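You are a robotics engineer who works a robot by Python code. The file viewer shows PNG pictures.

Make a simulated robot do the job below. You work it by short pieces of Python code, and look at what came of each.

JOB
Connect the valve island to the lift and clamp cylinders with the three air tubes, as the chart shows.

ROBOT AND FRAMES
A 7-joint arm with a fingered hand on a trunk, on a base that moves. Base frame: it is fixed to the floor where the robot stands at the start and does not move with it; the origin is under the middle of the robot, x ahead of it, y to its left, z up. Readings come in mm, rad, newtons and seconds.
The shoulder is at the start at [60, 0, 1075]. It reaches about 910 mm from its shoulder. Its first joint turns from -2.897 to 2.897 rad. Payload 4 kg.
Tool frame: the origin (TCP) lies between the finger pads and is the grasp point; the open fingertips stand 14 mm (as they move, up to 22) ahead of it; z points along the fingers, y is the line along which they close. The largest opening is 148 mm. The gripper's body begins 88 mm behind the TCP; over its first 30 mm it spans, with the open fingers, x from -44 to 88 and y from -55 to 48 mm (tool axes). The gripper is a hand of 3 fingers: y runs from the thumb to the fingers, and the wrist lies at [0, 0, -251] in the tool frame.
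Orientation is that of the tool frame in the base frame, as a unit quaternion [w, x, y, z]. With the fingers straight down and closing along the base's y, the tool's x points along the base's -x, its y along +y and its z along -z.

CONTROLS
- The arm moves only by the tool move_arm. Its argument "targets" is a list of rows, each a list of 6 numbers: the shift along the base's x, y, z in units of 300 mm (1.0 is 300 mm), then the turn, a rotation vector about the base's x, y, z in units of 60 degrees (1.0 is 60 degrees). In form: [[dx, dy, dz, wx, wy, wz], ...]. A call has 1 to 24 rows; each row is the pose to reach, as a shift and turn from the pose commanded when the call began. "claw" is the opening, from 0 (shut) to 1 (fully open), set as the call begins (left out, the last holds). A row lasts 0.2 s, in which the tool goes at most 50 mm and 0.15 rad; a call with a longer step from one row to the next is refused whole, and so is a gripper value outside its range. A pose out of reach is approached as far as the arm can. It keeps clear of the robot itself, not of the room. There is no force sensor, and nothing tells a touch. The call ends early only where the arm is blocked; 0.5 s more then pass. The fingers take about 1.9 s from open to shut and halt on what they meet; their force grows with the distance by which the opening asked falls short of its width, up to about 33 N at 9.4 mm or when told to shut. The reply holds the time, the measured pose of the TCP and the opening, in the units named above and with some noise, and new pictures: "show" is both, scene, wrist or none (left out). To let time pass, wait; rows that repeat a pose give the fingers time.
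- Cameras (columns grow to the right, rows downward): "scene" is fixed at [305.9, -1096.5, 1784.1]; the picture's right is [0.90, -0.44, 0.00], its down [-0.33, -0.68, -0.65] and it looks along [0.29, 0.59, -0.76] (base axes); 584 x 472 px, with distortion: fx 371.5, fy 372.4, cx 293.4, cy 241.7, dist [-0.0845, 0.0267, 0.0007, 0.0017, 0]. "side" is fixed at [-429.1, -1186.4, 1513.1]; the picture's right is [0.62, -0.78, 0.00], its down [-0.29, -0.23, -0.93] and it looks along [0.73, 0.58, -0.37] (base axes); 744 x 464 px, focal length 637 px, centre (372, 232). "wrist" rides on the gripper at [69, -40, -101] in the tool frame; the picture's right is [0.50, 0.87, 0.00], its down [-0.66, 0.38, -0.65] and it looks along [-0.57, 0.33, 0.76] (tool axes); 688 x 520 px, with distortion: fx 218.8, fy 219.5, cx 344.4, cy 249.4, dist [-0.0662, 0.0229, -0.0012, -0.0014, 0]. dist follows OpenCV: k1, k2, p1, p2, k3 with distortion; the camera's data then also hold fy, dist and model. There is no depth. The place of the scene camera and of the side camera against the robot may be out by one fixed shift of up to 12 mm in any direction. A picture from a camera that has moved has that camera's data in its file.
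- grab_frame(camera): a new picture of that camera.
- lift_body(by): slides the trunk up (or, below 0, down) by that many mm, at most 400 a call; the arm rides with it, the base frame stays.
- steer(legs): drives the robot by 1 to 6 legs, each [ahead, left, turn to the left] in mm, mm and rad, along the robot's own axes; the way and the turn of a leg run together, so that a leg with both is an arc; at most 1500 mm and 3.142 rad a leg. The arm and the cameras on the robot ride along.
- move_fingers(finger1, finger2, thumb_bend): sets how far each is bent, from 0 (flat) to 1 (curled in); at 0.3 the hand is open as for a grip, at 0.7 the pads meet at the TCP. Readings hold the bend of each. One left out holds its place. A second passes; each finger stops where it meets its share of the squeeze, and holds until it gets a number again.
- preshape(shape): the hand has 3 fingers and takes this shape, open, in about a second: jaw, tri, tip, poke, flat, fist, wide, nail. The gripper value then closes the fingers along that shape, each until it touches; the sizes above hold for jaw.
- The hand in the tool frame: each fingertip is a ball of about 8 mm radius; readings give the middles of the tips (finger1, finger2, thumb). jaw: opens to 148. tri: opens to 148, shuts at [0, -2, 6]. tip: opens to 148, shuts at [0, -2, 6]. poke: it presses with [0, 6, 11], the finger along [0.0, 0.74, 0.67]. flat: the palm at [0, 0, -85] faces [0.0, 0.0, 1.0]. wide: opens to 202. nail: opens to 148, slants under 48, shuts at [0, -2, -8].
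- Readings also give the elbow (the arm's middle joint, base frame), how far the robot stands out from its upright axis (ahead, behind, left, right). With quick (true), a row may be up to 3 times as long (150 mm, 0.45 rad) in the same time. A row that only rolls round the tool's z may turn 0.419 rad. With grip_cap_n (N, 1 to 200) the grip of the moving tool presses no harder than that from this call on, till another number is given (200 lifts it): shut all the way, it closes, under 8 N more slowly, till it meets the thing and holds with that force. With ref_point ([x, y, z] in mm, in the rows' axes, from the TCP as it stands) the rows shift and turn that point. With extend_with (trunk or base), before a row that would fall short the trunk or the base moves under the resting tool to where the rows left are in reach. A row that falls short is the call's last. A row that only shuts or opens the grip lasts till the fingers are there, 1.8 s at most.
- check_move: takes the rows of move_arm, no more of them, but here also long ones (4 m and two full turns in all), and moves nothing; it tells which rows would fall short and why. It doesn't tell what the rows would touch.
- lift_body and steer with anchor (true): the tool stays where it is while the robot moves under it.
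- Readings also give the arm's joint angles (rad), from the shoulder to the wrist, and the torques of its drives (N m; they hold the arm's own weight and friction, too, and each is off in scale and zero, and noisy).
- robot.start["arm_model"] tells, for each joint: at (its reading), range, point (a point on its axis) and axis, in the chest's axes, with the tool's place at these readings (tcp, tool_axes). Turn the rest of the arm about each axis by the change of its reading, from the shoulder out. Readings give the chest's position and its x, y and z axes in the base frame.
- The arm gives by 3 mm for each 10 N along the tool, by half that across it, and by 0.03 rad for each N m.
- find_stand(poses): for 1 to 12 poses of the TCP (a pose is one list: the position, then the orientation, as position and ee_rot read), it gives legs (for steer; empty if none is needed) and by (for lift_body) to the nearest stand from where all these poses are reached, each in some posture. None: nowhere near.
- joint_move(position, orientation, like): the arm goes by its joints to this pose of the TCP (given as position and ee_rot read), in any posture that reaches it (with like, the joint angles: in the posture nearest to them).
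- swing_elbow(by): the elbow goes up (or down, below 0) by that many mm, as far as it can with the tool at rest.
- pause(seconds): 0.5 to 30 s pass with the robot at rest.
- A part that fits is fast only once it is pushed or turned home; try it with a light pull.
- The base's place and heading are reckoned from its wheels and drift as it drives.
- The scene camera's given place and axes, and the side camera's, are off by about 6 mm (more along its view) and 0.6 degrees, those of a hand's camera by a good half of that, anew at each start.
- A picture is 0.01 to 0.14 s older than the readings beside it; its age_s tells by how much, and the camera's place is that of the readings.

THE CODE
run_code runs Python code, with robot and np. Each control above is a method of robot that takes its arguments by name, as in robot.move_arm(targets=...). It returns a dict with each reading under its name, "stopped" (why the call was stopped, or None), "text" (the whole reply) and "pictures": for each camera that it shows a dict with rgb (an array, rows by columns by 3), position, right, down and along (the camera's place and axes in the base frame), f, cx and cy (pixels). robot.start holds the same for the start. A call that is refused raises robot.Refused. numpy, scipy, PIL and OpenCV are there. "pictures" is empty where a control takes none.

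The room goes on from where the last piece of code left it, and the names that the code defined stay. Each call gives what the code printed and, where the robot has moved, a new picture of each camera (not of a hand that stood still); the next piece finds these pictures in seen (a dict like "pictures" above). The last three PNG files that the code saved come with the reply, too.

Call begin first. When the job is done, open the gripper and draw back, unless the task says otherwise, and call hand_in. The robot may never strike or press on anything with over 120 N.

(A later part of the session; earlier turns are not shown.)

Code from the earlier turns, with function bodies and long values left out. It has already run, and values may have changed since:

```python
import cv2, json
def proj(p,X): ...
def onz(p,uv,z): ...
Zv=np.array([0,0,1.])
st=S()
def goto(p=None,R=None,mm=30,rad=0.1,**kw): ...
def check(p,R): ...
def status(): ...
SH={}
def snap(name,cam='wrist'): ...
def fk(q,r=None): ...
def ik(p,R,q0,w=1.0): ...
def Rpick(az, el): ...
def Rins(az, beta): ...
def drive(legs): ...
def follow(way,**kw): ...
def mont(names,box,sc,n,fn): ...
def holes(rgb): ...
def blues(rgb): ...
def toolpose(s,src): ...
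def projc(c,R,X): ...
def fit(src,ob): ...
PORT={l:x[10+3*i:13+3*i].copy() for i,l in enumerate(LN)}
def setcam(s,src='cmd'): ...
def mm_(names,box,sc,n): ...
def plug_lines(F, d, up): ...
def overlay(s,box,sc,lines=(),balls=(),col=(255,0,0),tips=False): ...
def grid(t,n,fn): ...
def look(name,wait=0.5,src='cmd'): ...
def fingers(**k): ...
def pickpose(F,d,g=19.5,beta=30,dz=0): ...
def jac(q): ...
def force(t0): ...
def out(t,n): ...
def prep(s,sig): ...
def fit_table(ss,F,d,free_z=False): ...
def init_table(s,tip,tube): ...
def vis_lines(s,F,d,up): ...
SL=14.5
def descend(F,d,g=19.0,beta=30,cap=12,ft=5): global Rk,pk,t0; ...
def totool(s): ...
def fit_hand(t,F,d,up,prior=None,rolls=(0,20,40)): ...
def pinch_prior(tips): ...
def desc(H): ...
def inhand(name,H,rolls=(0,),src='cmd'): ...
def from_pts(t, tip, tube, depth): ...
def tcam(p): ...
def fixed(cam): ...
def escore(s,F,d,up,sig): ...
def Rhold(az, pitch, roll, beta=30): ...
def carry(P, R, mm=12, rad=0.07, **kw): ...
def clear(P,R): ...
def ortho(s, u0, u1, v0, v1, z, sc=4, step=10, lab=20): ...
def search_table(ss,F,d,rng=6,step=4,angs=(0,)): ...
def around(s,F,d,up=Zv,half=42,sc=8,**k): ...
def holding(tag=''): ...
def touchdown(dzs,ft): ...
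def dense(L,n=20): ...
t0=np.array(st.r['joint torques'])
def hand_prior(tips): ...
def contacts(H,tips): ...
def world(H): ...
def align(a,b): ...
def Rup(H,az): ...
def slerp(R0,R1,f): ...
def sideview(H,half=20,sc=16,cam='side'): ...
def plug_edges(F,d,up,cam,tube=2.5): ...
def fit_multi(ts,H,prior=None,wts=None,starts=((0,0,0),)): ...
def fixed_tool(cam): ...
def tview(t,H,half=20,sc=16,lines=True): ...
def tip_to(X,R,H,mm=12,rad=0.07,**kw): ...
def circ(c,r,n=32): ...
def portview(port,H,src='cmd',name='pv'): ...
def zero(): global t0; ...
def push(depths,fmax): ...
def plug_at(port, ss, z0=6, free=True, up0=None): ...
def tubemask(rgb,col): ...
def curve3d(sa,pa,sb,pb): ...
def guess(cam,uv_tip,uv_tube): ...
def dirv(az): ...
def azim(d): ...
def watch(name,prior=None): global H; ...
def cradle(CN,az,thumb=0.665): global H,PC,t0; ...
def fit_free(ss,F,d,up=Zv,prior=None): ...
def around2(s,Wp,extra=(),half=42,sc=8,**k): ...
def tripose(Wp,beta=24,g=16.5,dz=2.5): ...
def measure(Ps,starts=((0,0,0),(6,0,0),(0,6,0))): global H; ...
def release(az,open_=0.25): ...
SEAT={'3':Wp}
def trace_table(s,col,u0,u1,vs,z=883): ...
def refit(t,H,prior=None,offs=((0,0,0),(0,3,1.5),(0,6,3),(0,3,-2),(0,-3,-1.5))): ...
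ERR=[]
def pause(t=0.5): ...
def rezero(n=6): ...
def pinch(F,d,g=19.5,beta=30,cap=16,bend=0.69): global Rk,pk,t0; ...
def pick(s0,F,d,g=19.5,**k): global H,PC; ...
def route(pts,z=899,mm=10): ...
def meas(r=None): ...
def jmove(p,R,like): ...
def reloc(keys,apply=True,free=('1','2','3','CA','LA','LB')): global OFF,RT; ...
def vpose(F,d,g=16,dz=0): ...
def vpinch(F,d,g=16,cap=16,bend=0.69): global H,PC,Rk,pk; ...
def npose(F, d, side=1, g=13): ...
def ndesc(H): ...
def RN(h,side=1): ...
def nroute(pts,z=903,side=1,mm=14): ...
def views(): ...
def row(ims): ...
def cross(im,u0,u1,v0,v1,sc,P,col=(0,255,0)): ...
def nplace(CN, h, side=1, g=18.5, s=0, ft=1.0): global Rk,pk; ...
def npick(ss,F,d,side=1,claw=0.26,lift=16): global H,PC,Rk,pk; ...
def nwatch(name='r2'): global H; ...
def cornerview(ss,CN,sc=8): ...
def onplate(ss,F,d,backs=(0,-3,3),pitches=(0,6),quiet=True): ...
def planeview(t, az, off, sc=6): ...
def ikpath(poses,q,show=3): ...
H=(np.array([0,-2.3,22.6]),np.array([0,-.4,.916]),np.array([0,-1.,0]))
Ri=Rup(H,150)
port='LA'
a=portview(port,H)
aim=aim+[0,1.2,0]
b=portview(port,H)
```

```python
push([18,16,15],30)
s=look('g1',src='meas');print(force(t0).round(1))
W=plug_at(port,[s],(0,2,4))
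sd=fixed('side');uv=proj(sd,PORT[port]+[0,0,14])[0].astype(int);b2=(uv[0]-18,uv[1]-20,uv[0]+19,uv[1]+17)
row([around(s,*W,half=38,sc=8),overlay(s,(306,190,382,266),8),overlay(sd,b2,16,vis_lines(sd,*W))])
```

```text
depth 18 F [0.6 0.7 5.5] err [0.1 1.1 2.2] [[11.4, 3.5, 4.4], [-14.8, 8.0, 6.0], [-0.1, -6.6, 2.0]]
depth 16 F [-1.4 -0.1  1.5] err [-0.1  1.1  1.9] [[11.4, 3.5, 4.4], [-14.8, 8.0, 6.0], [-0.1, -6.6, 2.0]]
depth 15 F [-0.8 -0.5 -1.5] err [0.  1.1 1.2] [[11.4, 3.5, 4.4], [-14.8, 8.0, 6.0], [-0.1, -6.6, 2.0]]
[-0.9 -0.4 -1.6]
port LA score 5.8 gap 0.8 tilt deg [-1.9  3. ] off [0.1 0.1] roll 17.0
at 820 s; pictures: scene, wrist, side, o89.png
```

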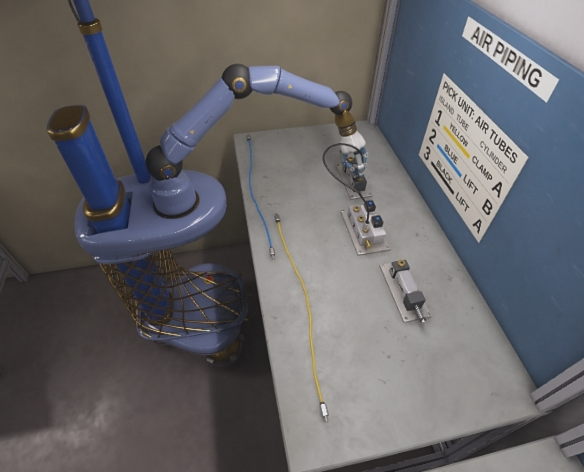

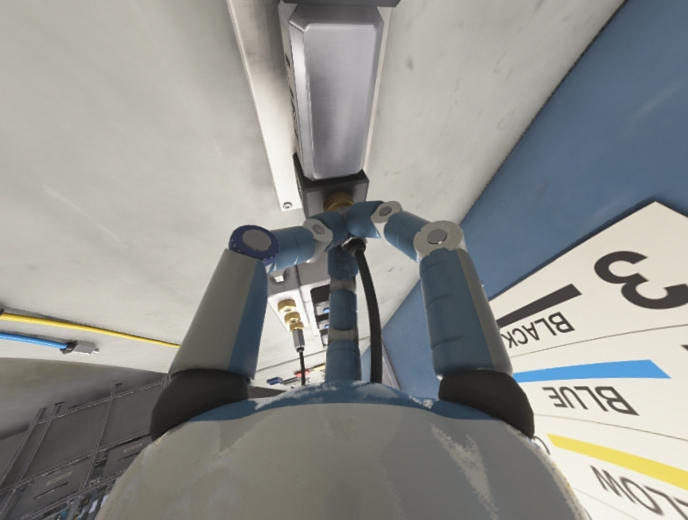

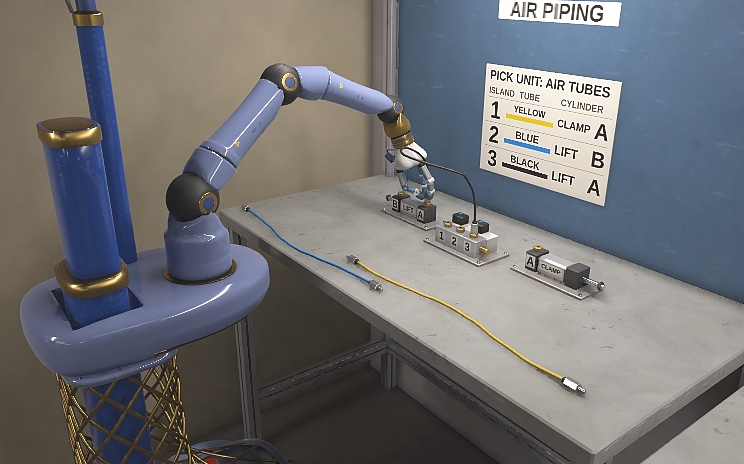

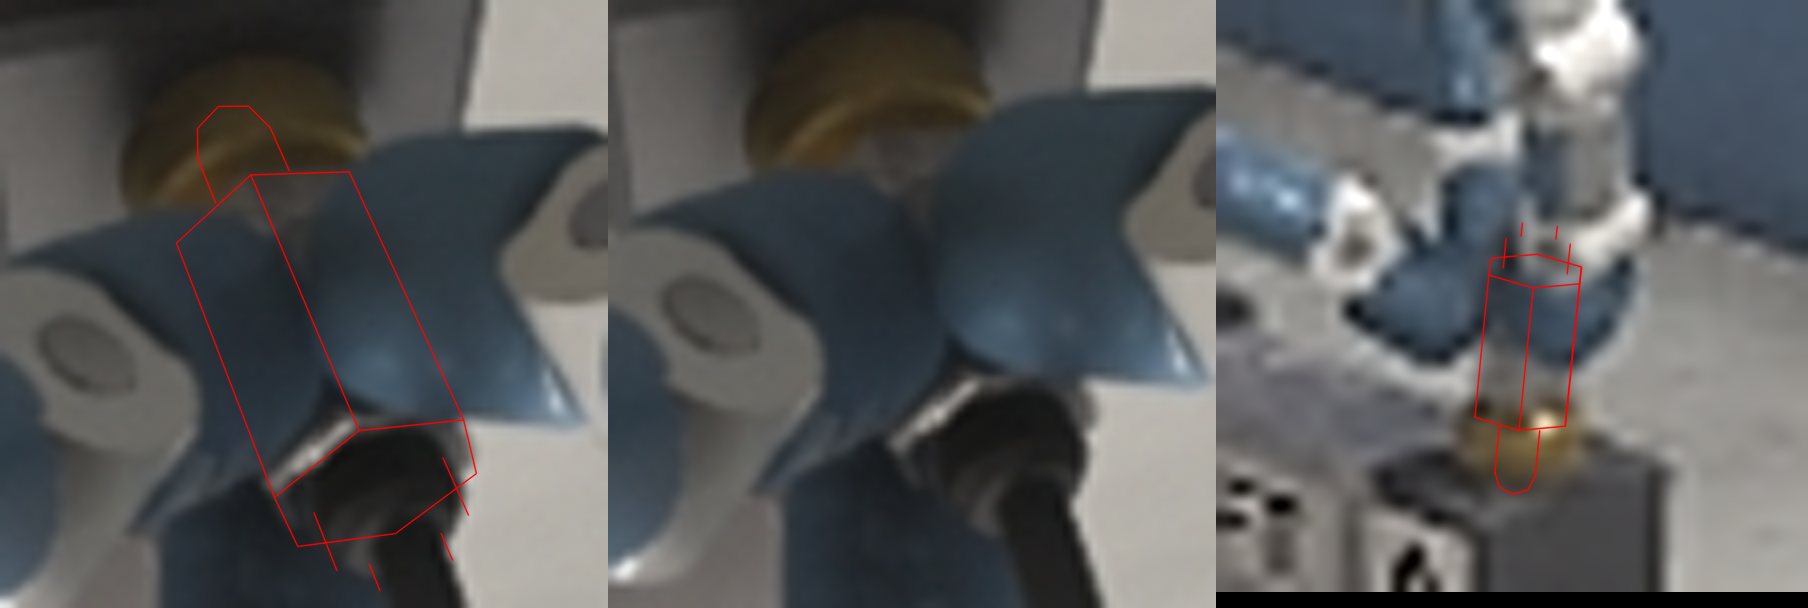

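```python
push([15.5],30)
goto(claw=0.27);pause(1.2);zero()
s0=look('g0');goto(st.p+[0,0,8],mm=4);s1=look('g1')
W=plug_at(port,[s0,s1],(0,2,4))
sd=fixed('side')
row([around(s0,*W,half=38,sc=8),overlay(s0,(306,190,382,266),8),overlay(sd,b2,16,vis_lines(sd,*W))])
row([around(s1,*W,half=38,sc=8),overlay(s1,(306,180,382,256),8),overlay(sd,b2,16)])
```

```text
depth 15.5 F [-0.5 -0.3  0.3] err [-0.   1.2  1.6] [[11.4, 3.5, 4.4], [-14.8, 8.0, 6.0], [-0.1, -6.6, 2.0]]
port LA score 10.4 gap 1.1 tilt deg [ 0.8 -0.9] off [-0.3 -0.1] roll 21.0
at 826 s; pictures: scene, wrist, side, o90.png, o91.png
```

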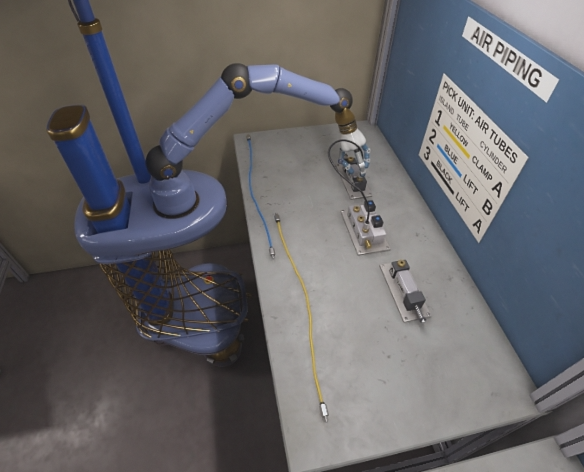

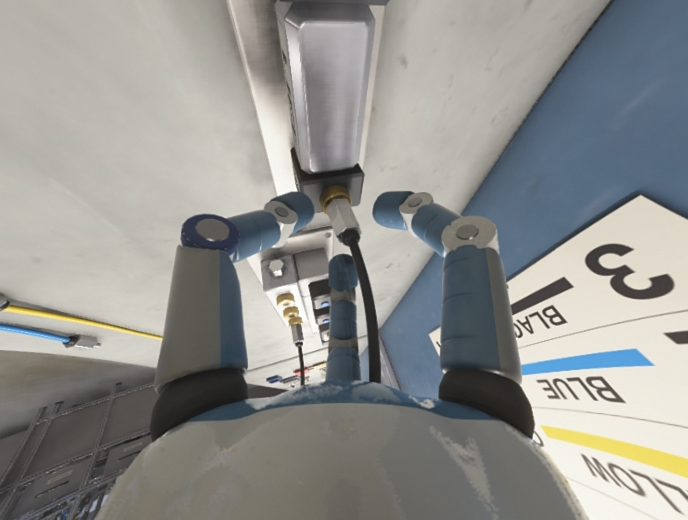

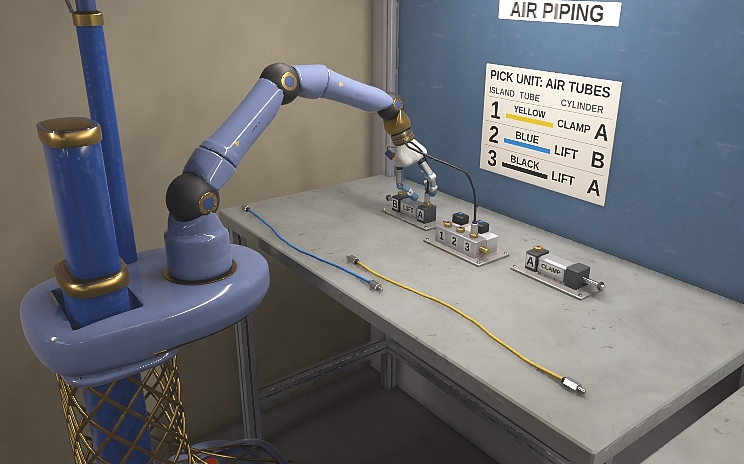

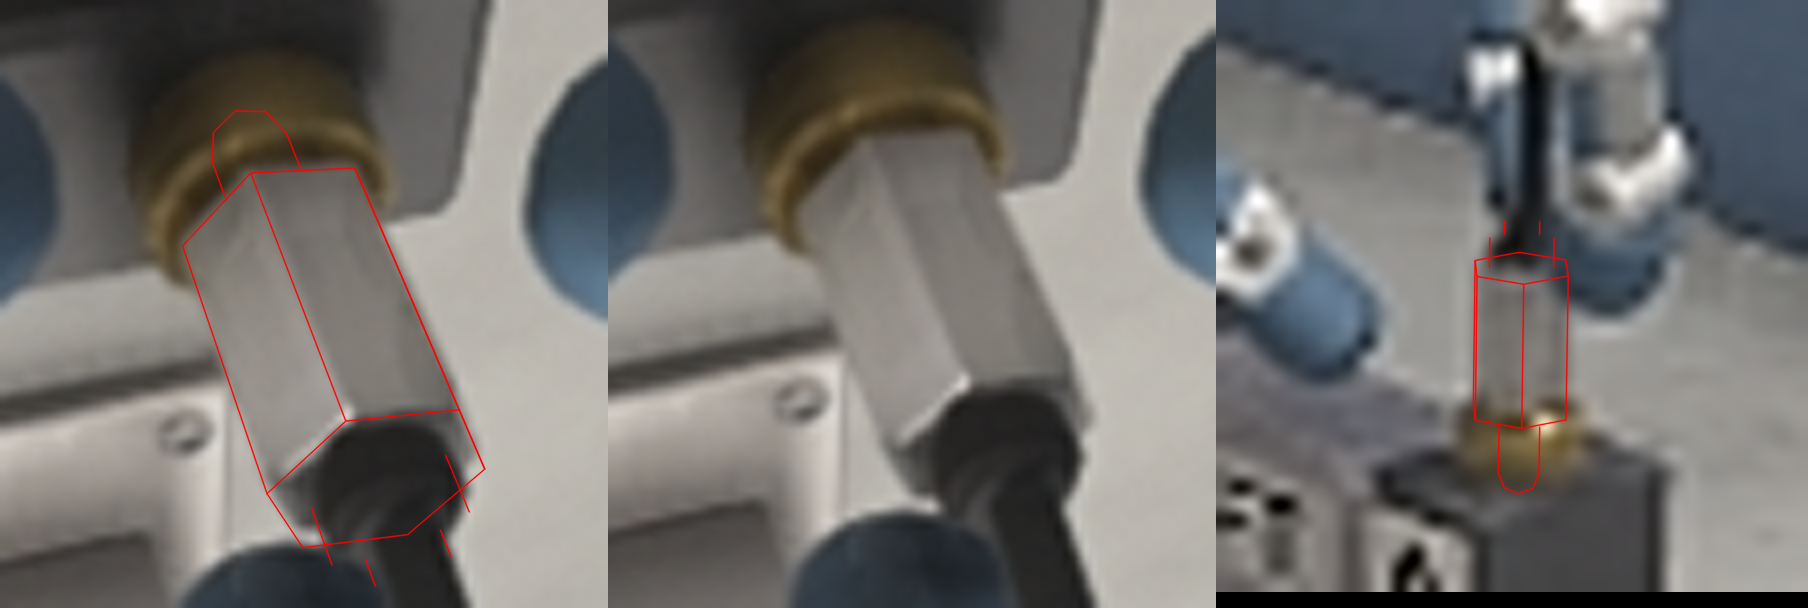

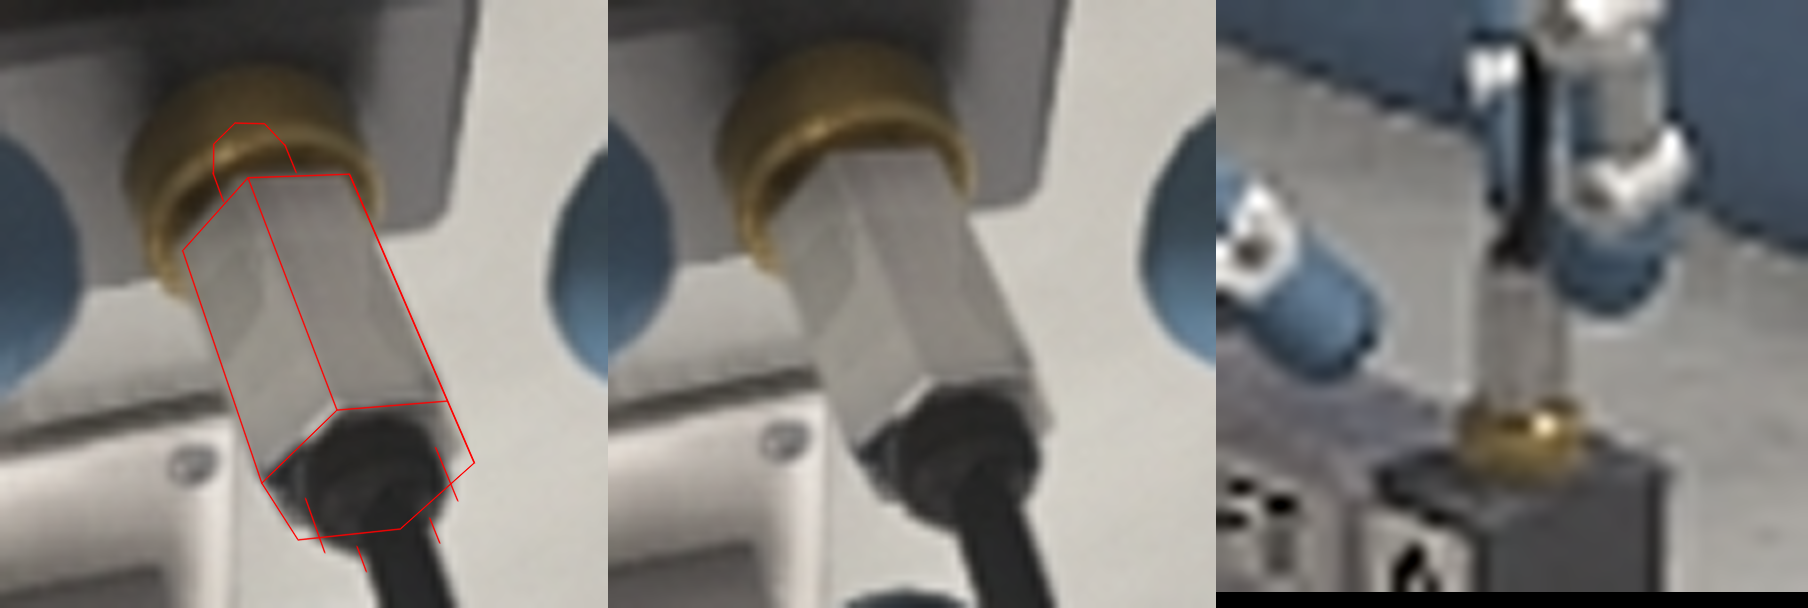

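```python
def reseat(port,W,az,beta=15,cap=20,fmax=20,pull=6):
    global H,aim
    d=np.array([0,-np.sin(np.radians(beta)),np.cos(np.radians(beta))]);H=(np.array([0,1,6.])+17.5*d,d,np.array([0,-1.,0]))
    R=Rup(H,az);top=W[0]-W[1]*13;aim=np.r_[top[:2],PORT[port][2]];d0=SL-(W[0][2]-PORT[port][2])
    tip_to(aim-[0,0,d0],R,H,mm=4,rad=0.04);zero()
    goto(claw=0.0,grip_cap_n=cap);pause(1.0);print('grip',force(t0).round(1),st.r['fingertips'])
    push(d0+np.array([1.5,3,4.5,6,7,8,9,10,11]),fmax)
    for dp in d0+np.array([5,2,0,-1,-2,-3,-4]):
        tip_to(aim-[0,0,dp],st.R,H);pause();f=force(t0);print('back',round(dp,1),f.round(1),(meas()[0]-st.p).round(1))
        if f[2]<-pull: break
    for dp in dp+np.arange(1,8.):
        tip_to(aim-[0,0,dp],st.R,H);pause();f=force(t0)
        if f[2]>-0.8: break
    print('rest at',round(dp,1),f.round(1))
reseat(port,W,141)
goto(claw=0.27);pause(1.2)
s0=look('g0');goto(st.p+[0,0,8],mm=4);s1=look('g1')
W2=plug_at(port,[s0,s1],(0,2,4));row([around(s0,*W2,half=38,sc=8),overlay(s0,(306,190,382,266),8)])
```

```text
grip [ 0.4 -0.7 -4.3] [[11.4, 7.1, 5.0], [-12.3, 6.9, 6.0], [-0.6, -12.2, 4.6]]
depth 14.899982402320461 F [ 1.3 -0.6 -2.5] err [-0.1  1.7  0.3] [[11.4, 7.1, 5.0], [-12.3, 6.9, 6.0], [-0.6, -12.2, 4.6]]
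depth 16.39998240232046 F [ 0.4 -0.5  1.9] err [-0.6  1.9  1.8] [[11.4, 7.1, 5.0], [-12.3, 6.1, 5.0], [-0.6, -12.2, 4.6]]
depth 17.89998240232046 F [ 0.1 -0.3  5. ] err [-0.7  2.   3.1] [[11.4, 7.1, 5.0], [-12.3, 6.1, 5.0], [-0.6, -12.2, 4.6]]
depth 19.39998240232046 F [ 0.3 -0.4  7. ] err [-1.   2.1  4.4] [[11.4, 7.1, 5.0], [-12.3, 6.1, 5.0], [-0.6, -12.2, 4.6]]
depth 20.39998240232046 F [ 0.6 -0.4  8.7] err [-0.9  1.6  4.6] [[11.4, 7.1, 5.0], [-12.3, 6.1, 5.0], [0.4, -11.0, 5.0]]
depth 21.39998240232046 F [ 1.1 -0.6  9.9] err [-1.5  1.3  6.7] [[11.4, 7.1, 5.0], [-12.3, 6.1, 5.0], [0.4, -11.0, 5.0]]
depth 22.39998240232046 F [ 0.8 -0.4 10.7] err [-1.3  1.3  7.5] [[11.4, 7.1, 5.0], [-12.3, 6.1, 5.0], [0.4, -11.0, 5.0]]
depth 23.39998240232046 F [-0.5 -0.2 12.8] err [-1.1  1.3  8.2] [[11.4, 7.1, 5.0], [-12.3, 6.1, 5.0], [0.4, -11.0, 5.0]]
depth 24.39998240232046 F [ 1.1 -0.4 13.2] err [-1.2  1.4  9.2] [[11.4, 7.1, 5.0], [-12.3, 6.1, 5.0], [0.4, -11.0, 5.0]]
back 18.4 [ 1.3 -0.6  3.9] [-1.1  1.3  3.8]
back 15.4 [ 0.9 -1.2 -0.3] [0.3 1.2 0.1]
back 13.4 [ 0.9 -0.7 -4.7] [ 0.3  1.1 -1.4]
back 12.4 [ 0.1 -0.5 -8. ] [-0.2  0.7 -2.9]
rest at 17.4 [ 2.4 -0.5  0.1]
port LA score 9.8 gap -0.3 tilt deg [ 1.5 -0.8] off [-0.2  0. ] roll 21.0
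at 857 s; pictures: scene, wrist, side, o92.png
```

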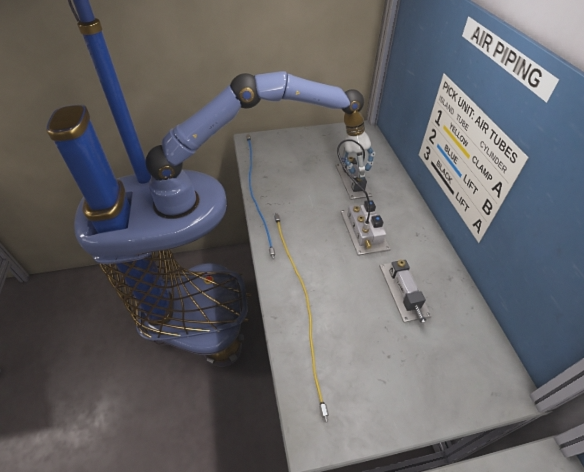

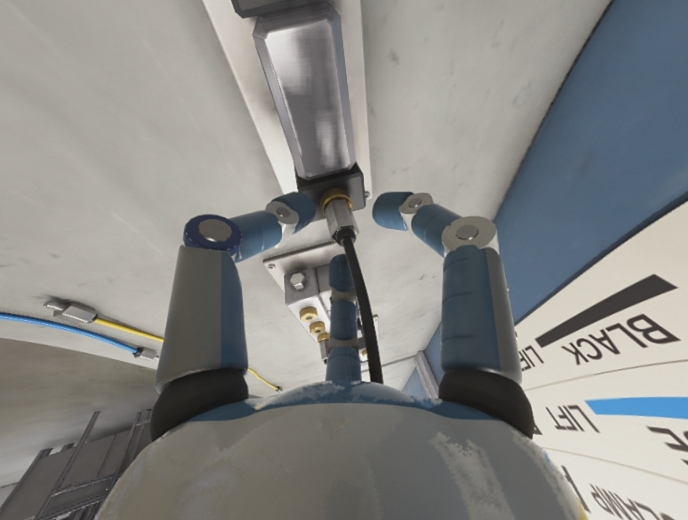

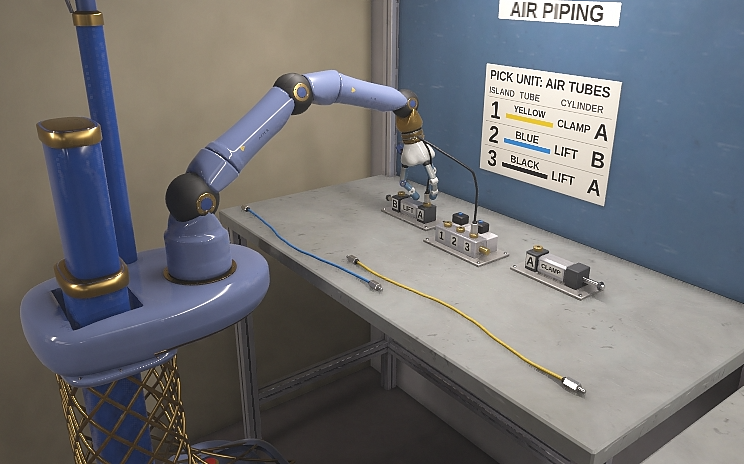

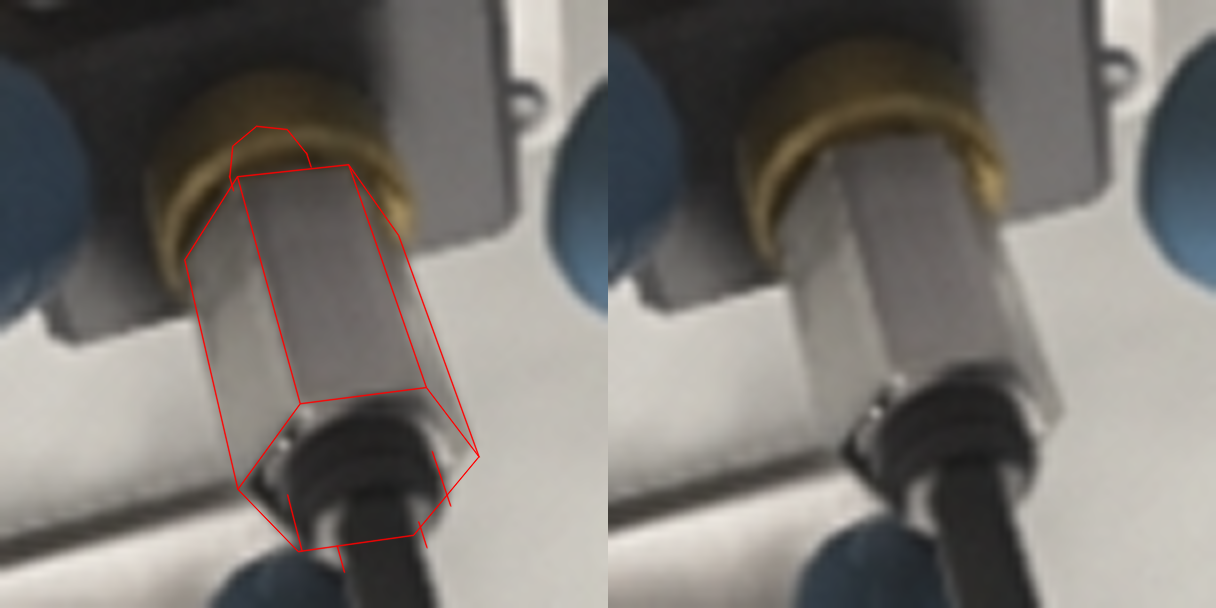

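```python
SEAT['LA']=W2
goto(st.p+[0,0,8]+dirv(141)*3,mm=7);goto(st.p+[0,0,10]+dirv(141)*22,mm=10);goto(st.p+[0,0,20]+dirv(141)*45,mm=15)
goto([880,130,1010],Rins(160,10),mm=25);s=look('e1',1.0)
row(views())
```

```text
at 863 s; pictures: scene, wrist, side, o93.png
```

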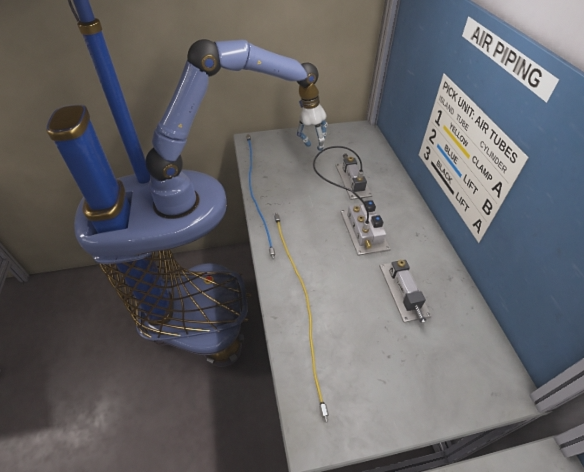

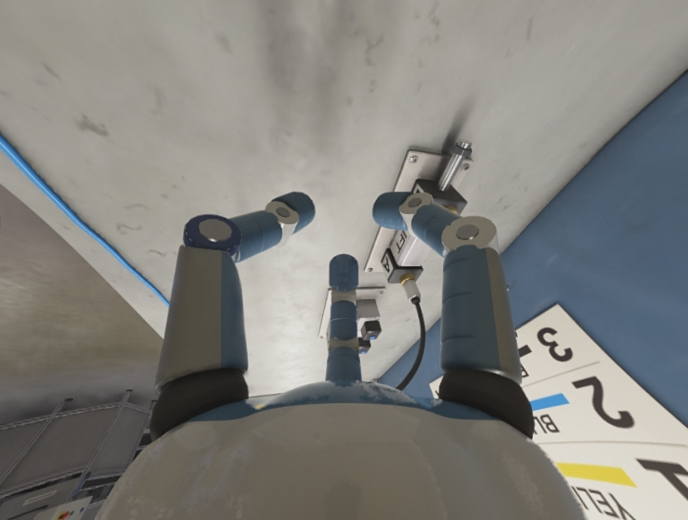

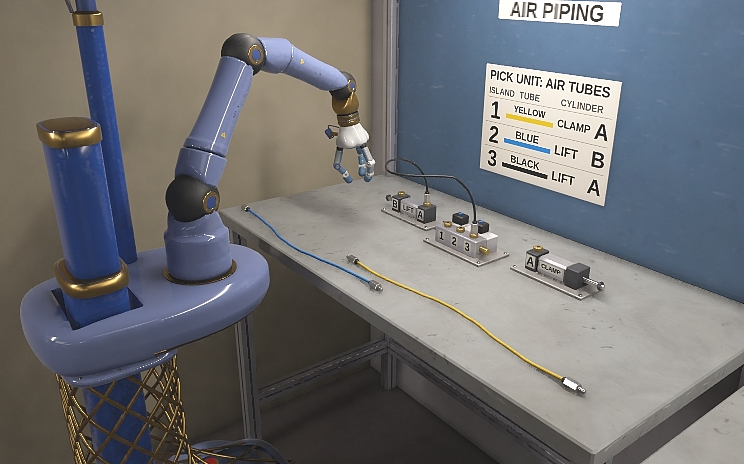

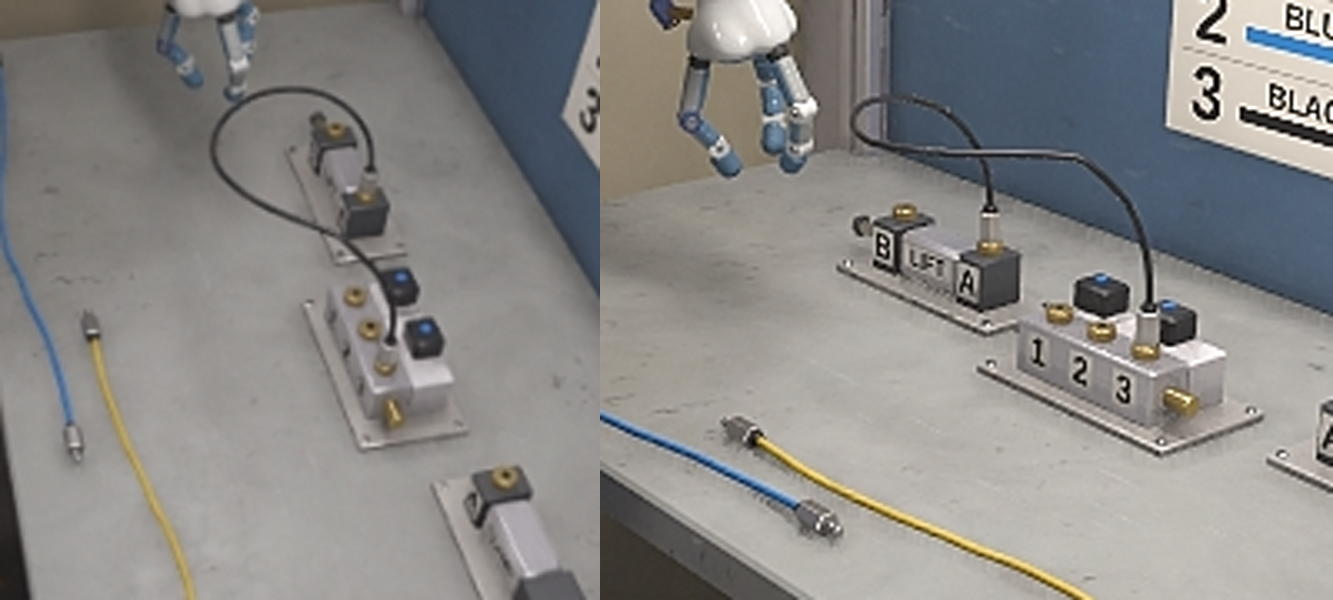

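```python
sc_=fixed('scene');sd_=fixed('side')
def gridded(s,box,k):
    im=cv2.resize(s['rgb'][box[1]:box[3],box[0]:box[2]],None,fx=k,fy=k,interpolation=cv2.INTER_CUBIC).copy()
    for x in range((box[0]+9)//10*10,box[2],10): X=int((x-box[0]+.5)*k);cv2.line(im,(X,0),(X,8),(255,0,0),1);cv2.putText(im,str(x),(X-12,20),0,.35,(255,0,0),1)
    for y in range((box[1]+9)//10*10,box[3],10): Y=int((y-box[1]+.5)*k);cv2.line(im,(0,Y),(8,Y),(255,0,0),1);cv2.putText(im,str(y),(10,Y+4),0,.35,(255,0,0),1)
    return im
row([gridded(sc_,(295,135,395,245),7),gridded(sd_,(375,145,495,255),7)])
```

```text
at 863 s; pictures: o94.png
```

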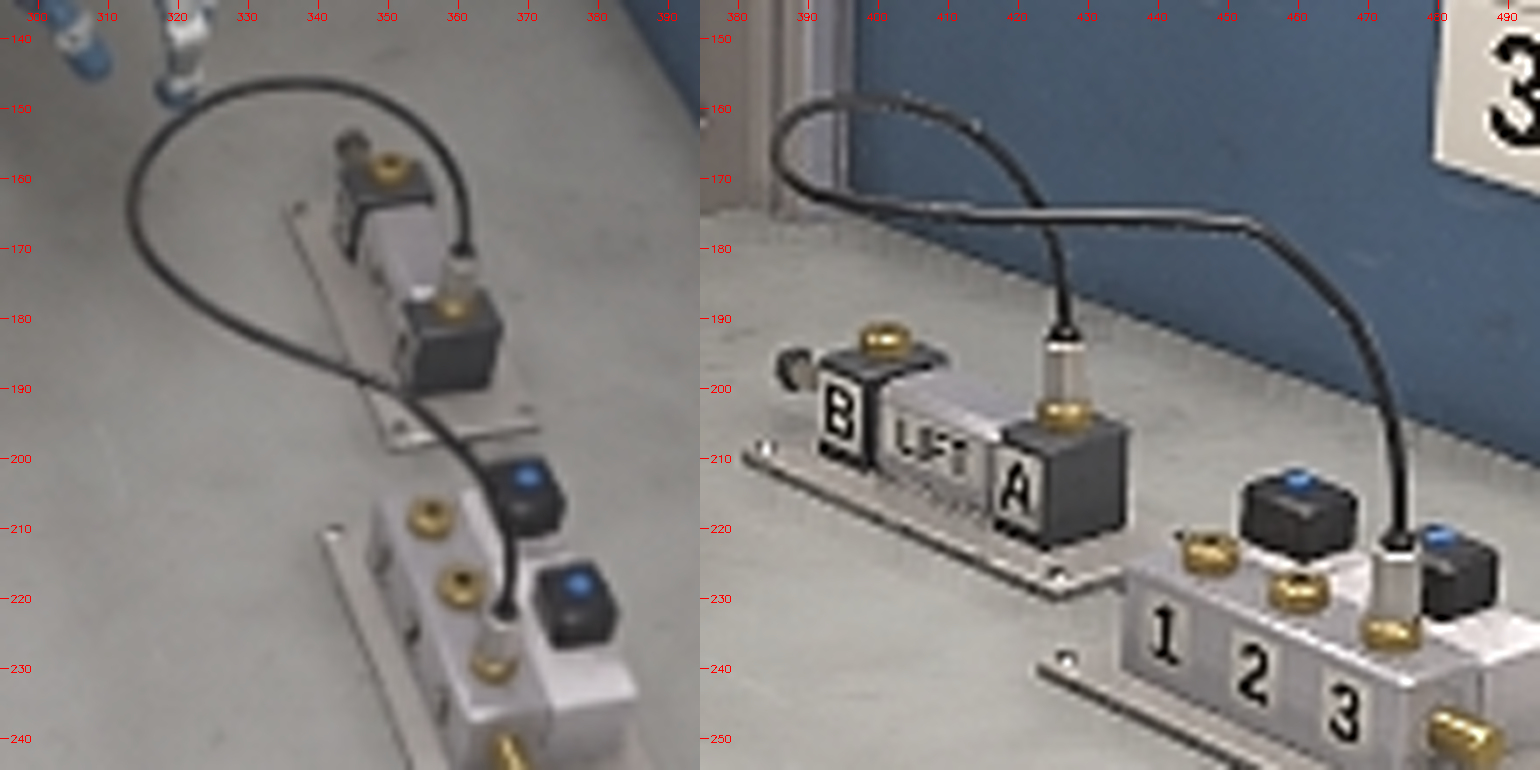

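```python
A1=[(361,168),(360,160),(355,152),(346,147.5),(337,146),(327,147.5),(319,152.5),(314.5,159)]
B1=[(426.5,190),(425.5,180),(422,171),(415,163),(406,159.5),(397,158.8),(389,161),(385.5,165.5),(386,169)]
A2=[(313.5,165),(316,172),(324,179),(336,185),(346,189),(353,192),(360,198),(365,205),(367.5,213)]
B2=[(385.5,165.5),(386.5,169.5),(392,173),(403,175),(420,175.5),(440,175.5),(452,176.5),(459,180),(467,189),(472,201),(474.5,212),(474.5,220)]
c1=curve3d(sc_,A1,sd_,B1);c2=curve3d(sc_,A2,sd_,B2)
```

```text
[1010.6   -8.9  981.9] 0.4
[1001.2  -10.  1018.1] 0.3
[ 980.    -6.2 1050.9] 0.1
[ 946.1   -5.9 1072.6] 0.0
[ 914.7   -4.8 1081.3] 0.3
[ 881.9   -2.5 1077.8] 0.0
[ 841.   -54.7 1099.8] 2.5
[ 824.6  -66.7 1086. ] 0.1
[ 815.1  -94.1 1084.7] 0.2
[ 814.2 -130.9 1086.6] 0.0
[ 828.3 -171.7 1090.8] 0.7
[ 854.1 -208.5 1095.1] 0.2
[ 877.7 -229.5 1094.5] 0.4
[ 896.5 -238.4 1088.2] 0.4
[ 917.9 -245.6 1068.4] 0.1
[ 936.7 -248.1 1040. ] 0.1
[ 948.5 -251.6 1008.6] 0.3
at 863 s; pictures: none, as the robot has not moved
```

```python
PC=np.array([0,0,-25.]);Rf=Rins(166,48)
Cc=np.array([981,-131,1000.]);nn=np.array([-0.972,0.235,0])
arc=lambda th,rho=188:Cc+rho*(np.cos(np.radians(th))*nn+np.sin(np.radians(th))*Zv)
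A0=np.array([815,-100,1085.])
goto([820,130,1100],mm=25,claw=0.5)
goto([790,60,1160],Rins(166,25),mm=25)
print(check(A0-Rf[:,2]*75-Rf@PC,Rf))
carry(A0-Rf[:,2]*75,Rf,mm=25,rad=0.1);status();s=look('f0')
L=[c2[:6],np.vstack([c1[-1:],c2[:1]])]
row([overlay(s,(144,60,544,460),1.5,L)]+views())
```

```text
every row is in reach
fingertips at the last pose, as now bent (base frame): [[766.0, -262.0, 1132.0], [728.0, -330.0, 1132.0], [708.0, -274.0, 1082.0]]
t 867.2 p [ 777.3  -90.5 1119.6] err [-1.7  0.5  1.1] rot err deg [-0.21 -0.23  0.35] 
 q [-0.267, -0.302, -0.433, 2.349, -0.607, 0.265, 0.557] elbow [ 297.  -14. 1406.] 
 open 72.9 [0.5, 0.5, 0.5] [[38.8, 22.5, 5.4], [-38.7, 21.2, 6.9], [-0.2, -44.9, 5.8]]
at 868 s; pictures: scene, wrist, side, o95.png
```

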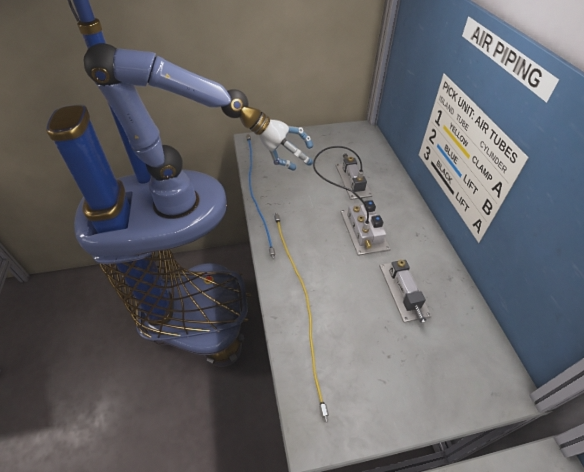

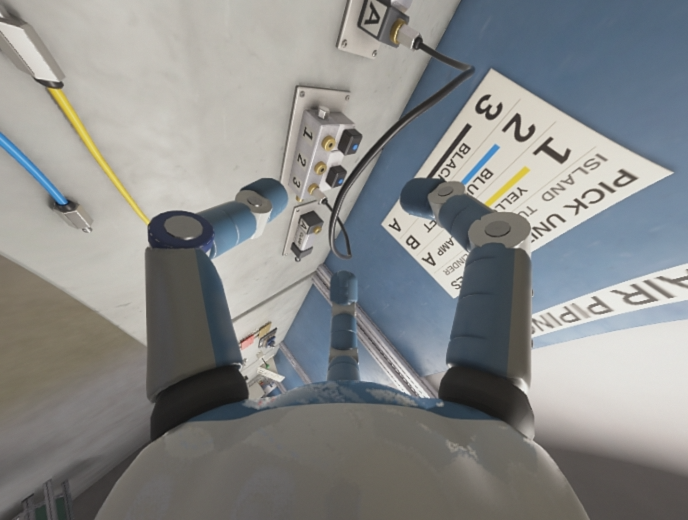

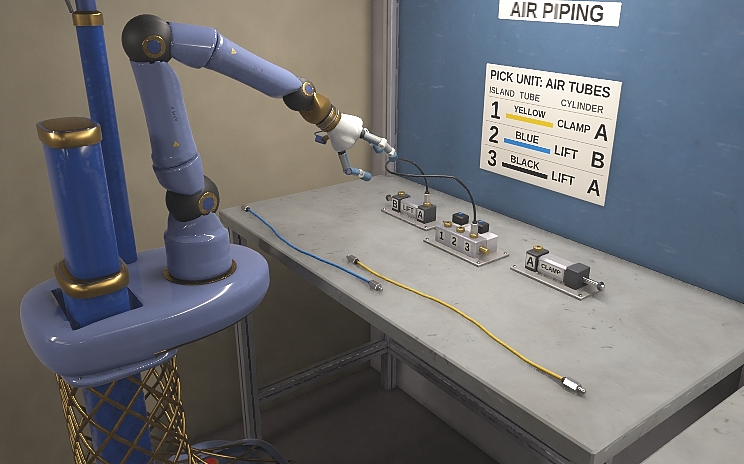

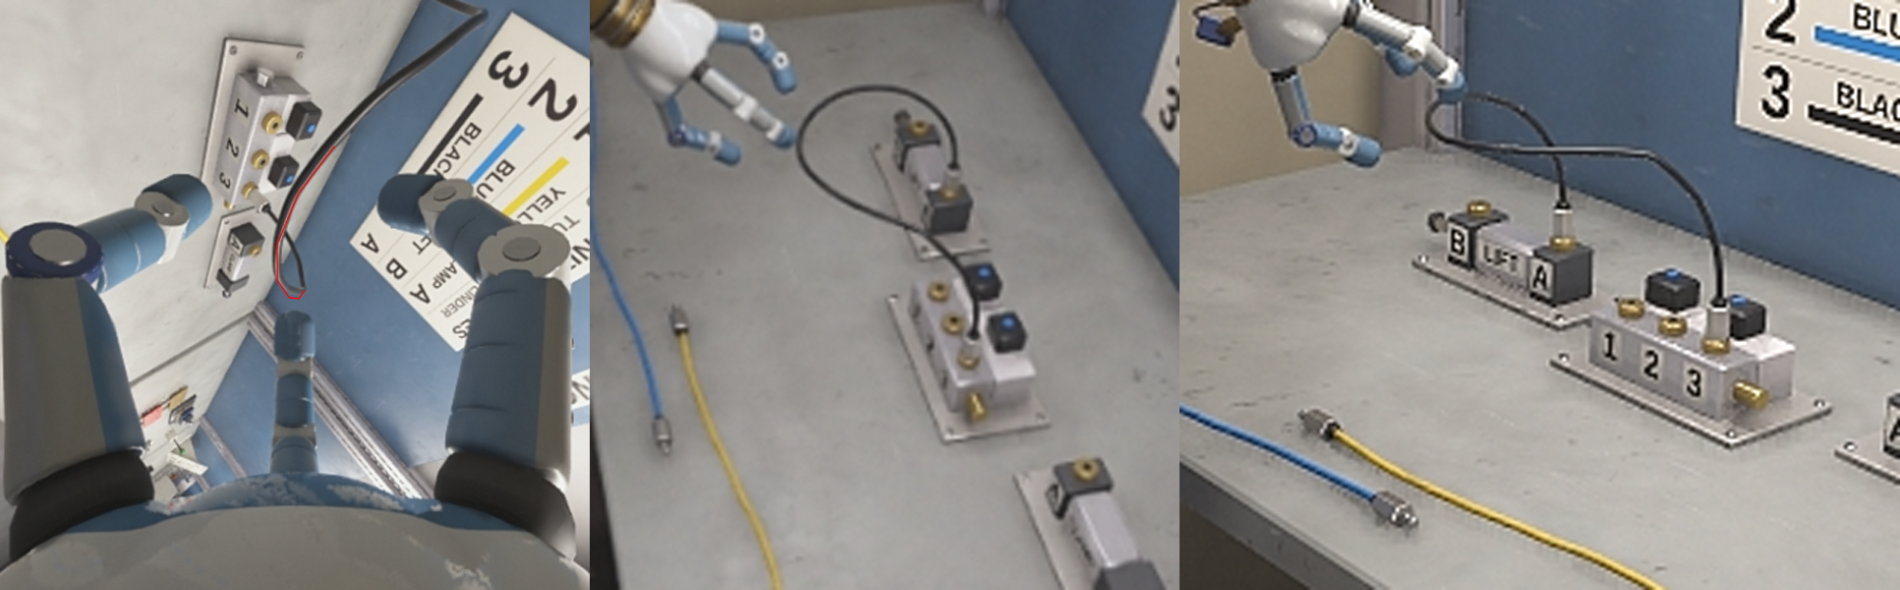

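```python
carry(A0-Rf[:,2]*5,Rf,mm=15);goto(claw=0.1);pause(1.0)
for th in (45,65,85,105,120):
    carry(arc(th,172),Rins(166,48+(th-27)*0.12),mm=15)
    if th in(85,120): pause();row(views())
status()
```

```text
t 879.0 p [1085.7 -156.4 1137. ] err [0.2 0.  0.8] rot err deg [-0.13  0.15  0.08] 
 q [-0.042, 0.607, -0.424, 1.34, 0.791, 0.255, -0.607] elbow [ 578.    8. 1337.] 
 open 13.8 [0.66, 0.66, 0.66] [[12.9, 6.5, 6.8], [-13.4, 6.7, 5.8], [-0.1, -14.4, 5.9]]
at 879 s; pictures: scene, wrist, side, o96.png, o97.png
```

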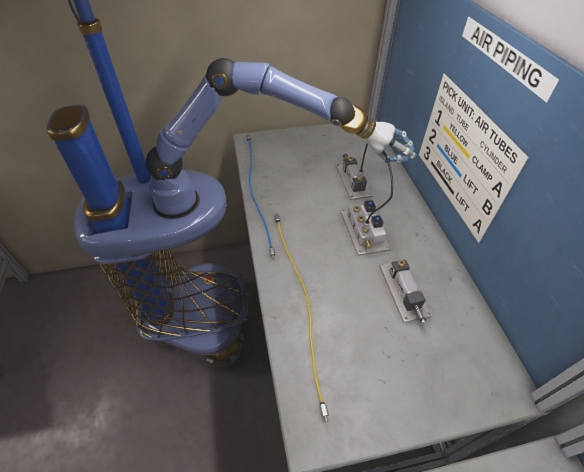

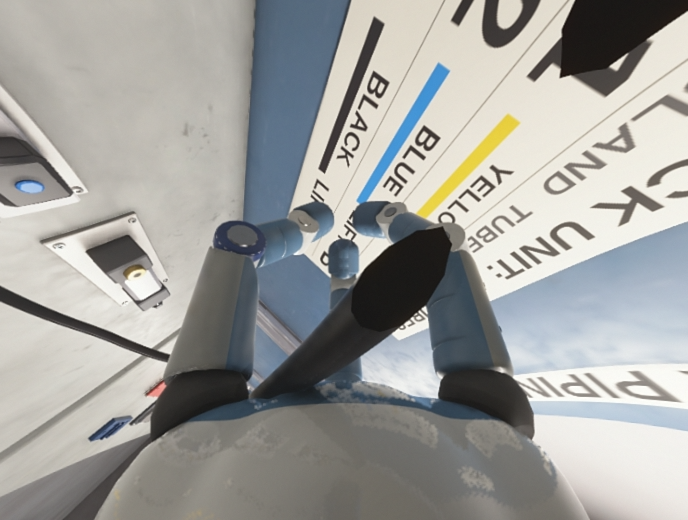

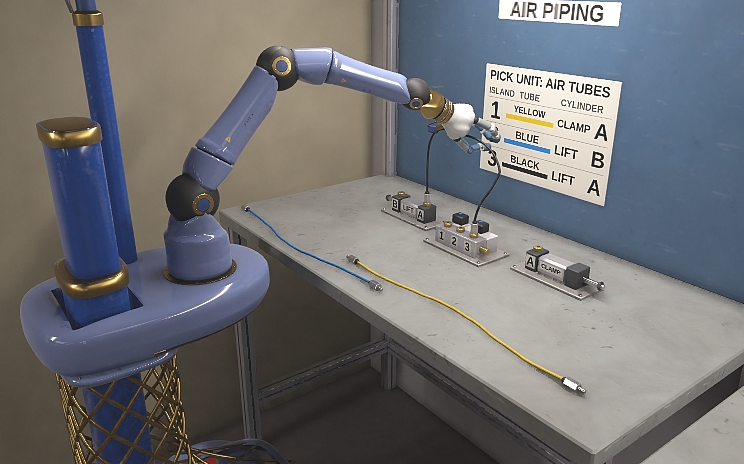

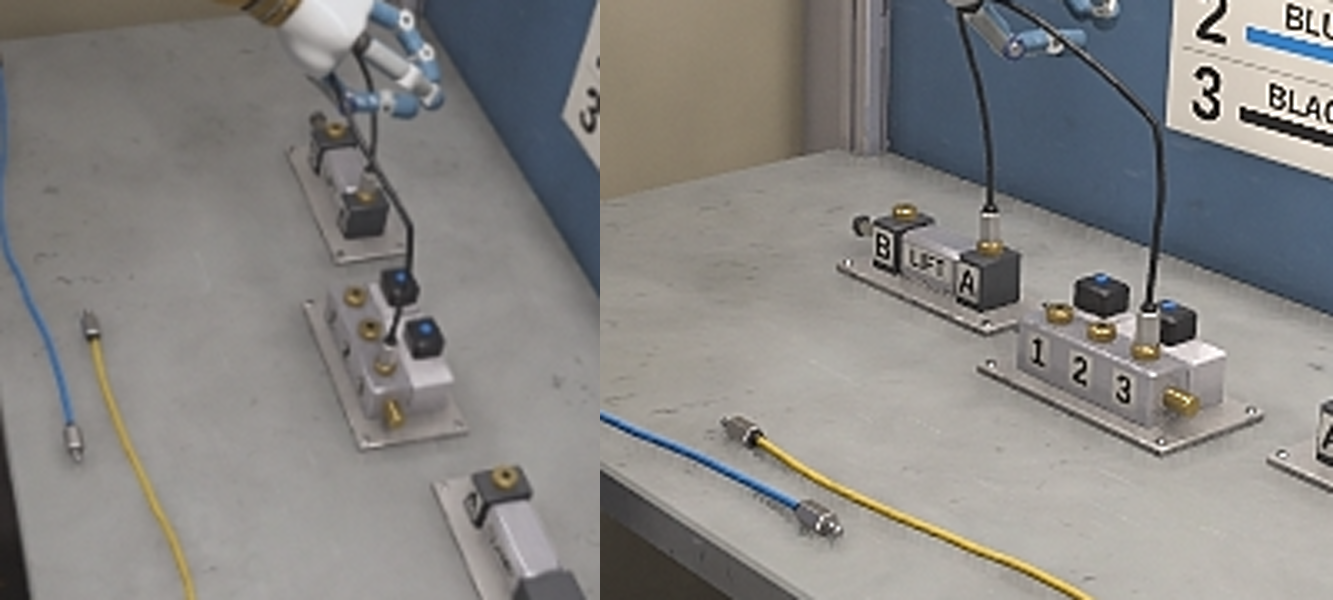

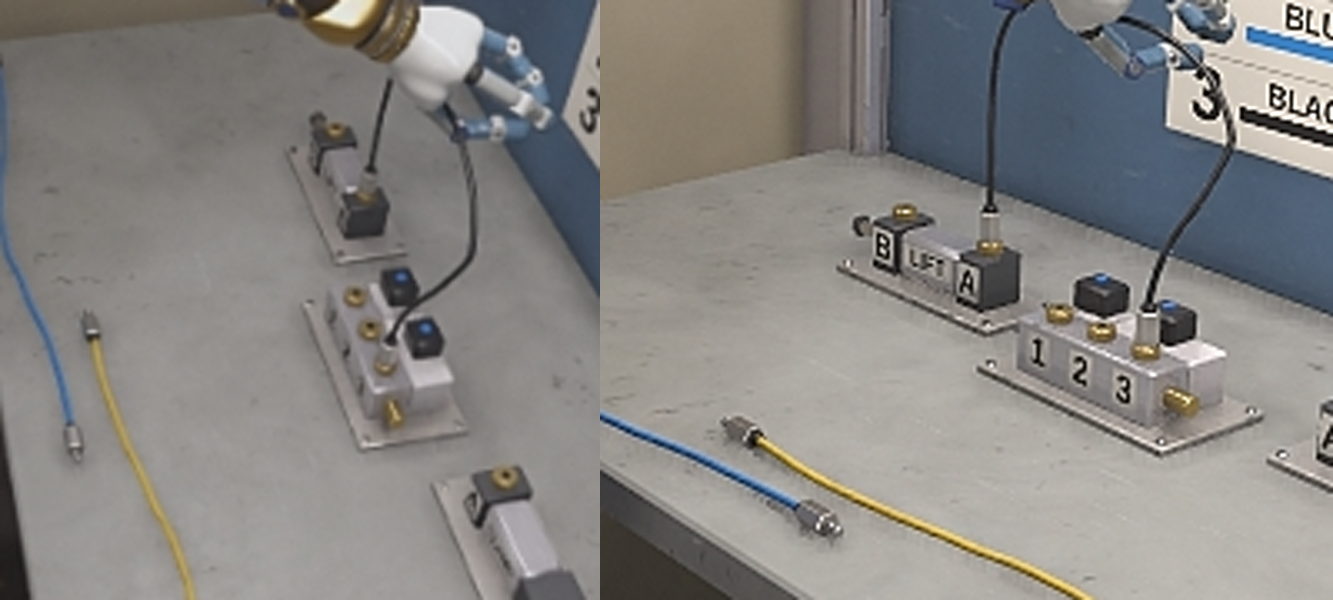

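```python
s=look('f1')
print([onz(s,uv,880).round(0) for uv in [(253,20),(249,100),(246,180)]])
sc_=fixed('scene');print([onz(sc_,uv,880).round(0) for uv in [(377,122),(440,238),(537,412)]])
sd_=fixed('side');print([onz(sd_,uv,880).round(0) for uv in [(398,177),(740,301)]])
```

```text
[array([1232., -139.,  880.]), array([1233., -227.,  880.]), array([1238., -377.,  880.])]
[array([1245.,  427.,  880.]), array([1212., -285.,  880.]), array([1204., -849.,  880.])]
[array([1236.,  396.,  880.]), array([1249., -757.,  880.])]
at 879 s; pictures: scene, wrist, side
```

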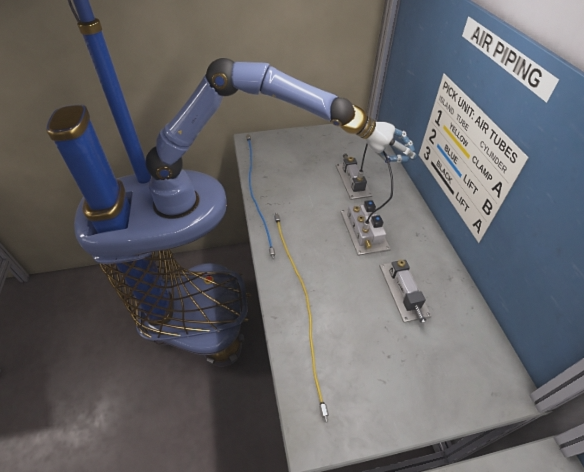

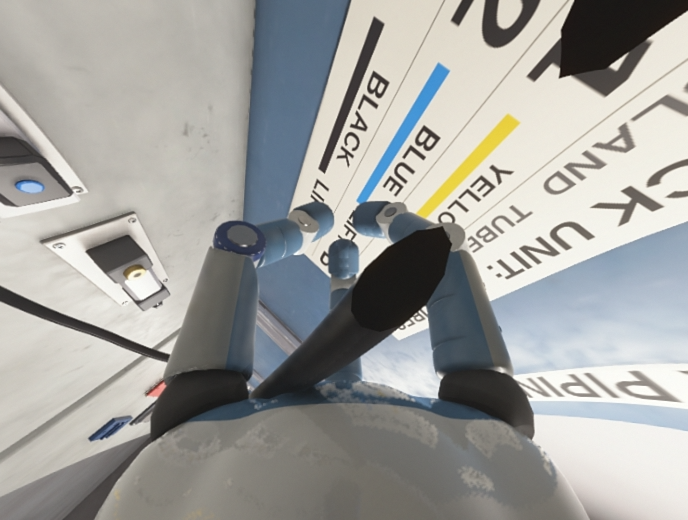

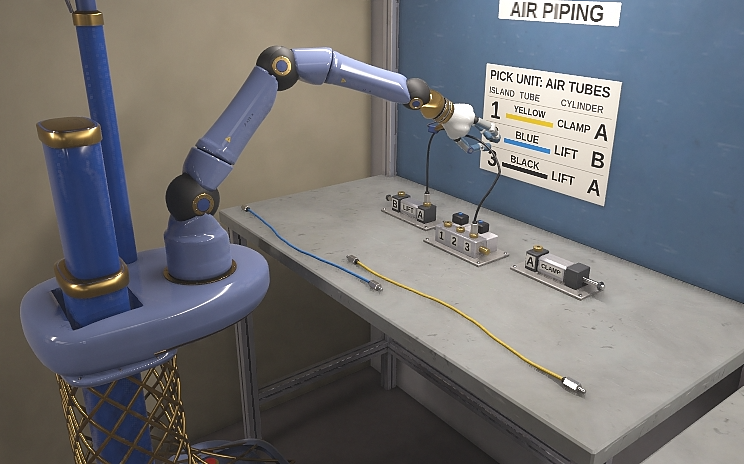

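```python
goto([1125,-166,1115],mm=12);goto([1160,-175,1085],mm=12);pause();row(views())
goto(claw=0.6);pause(1.5);row(views())
goto(st.p-st.R[:,2]*70+[0,0,15],mm=12);pause(1.0);row(views())
```

```text
at 888 s; pictures: scene, wrist, side, o98.png, o99.png, o100.png
```

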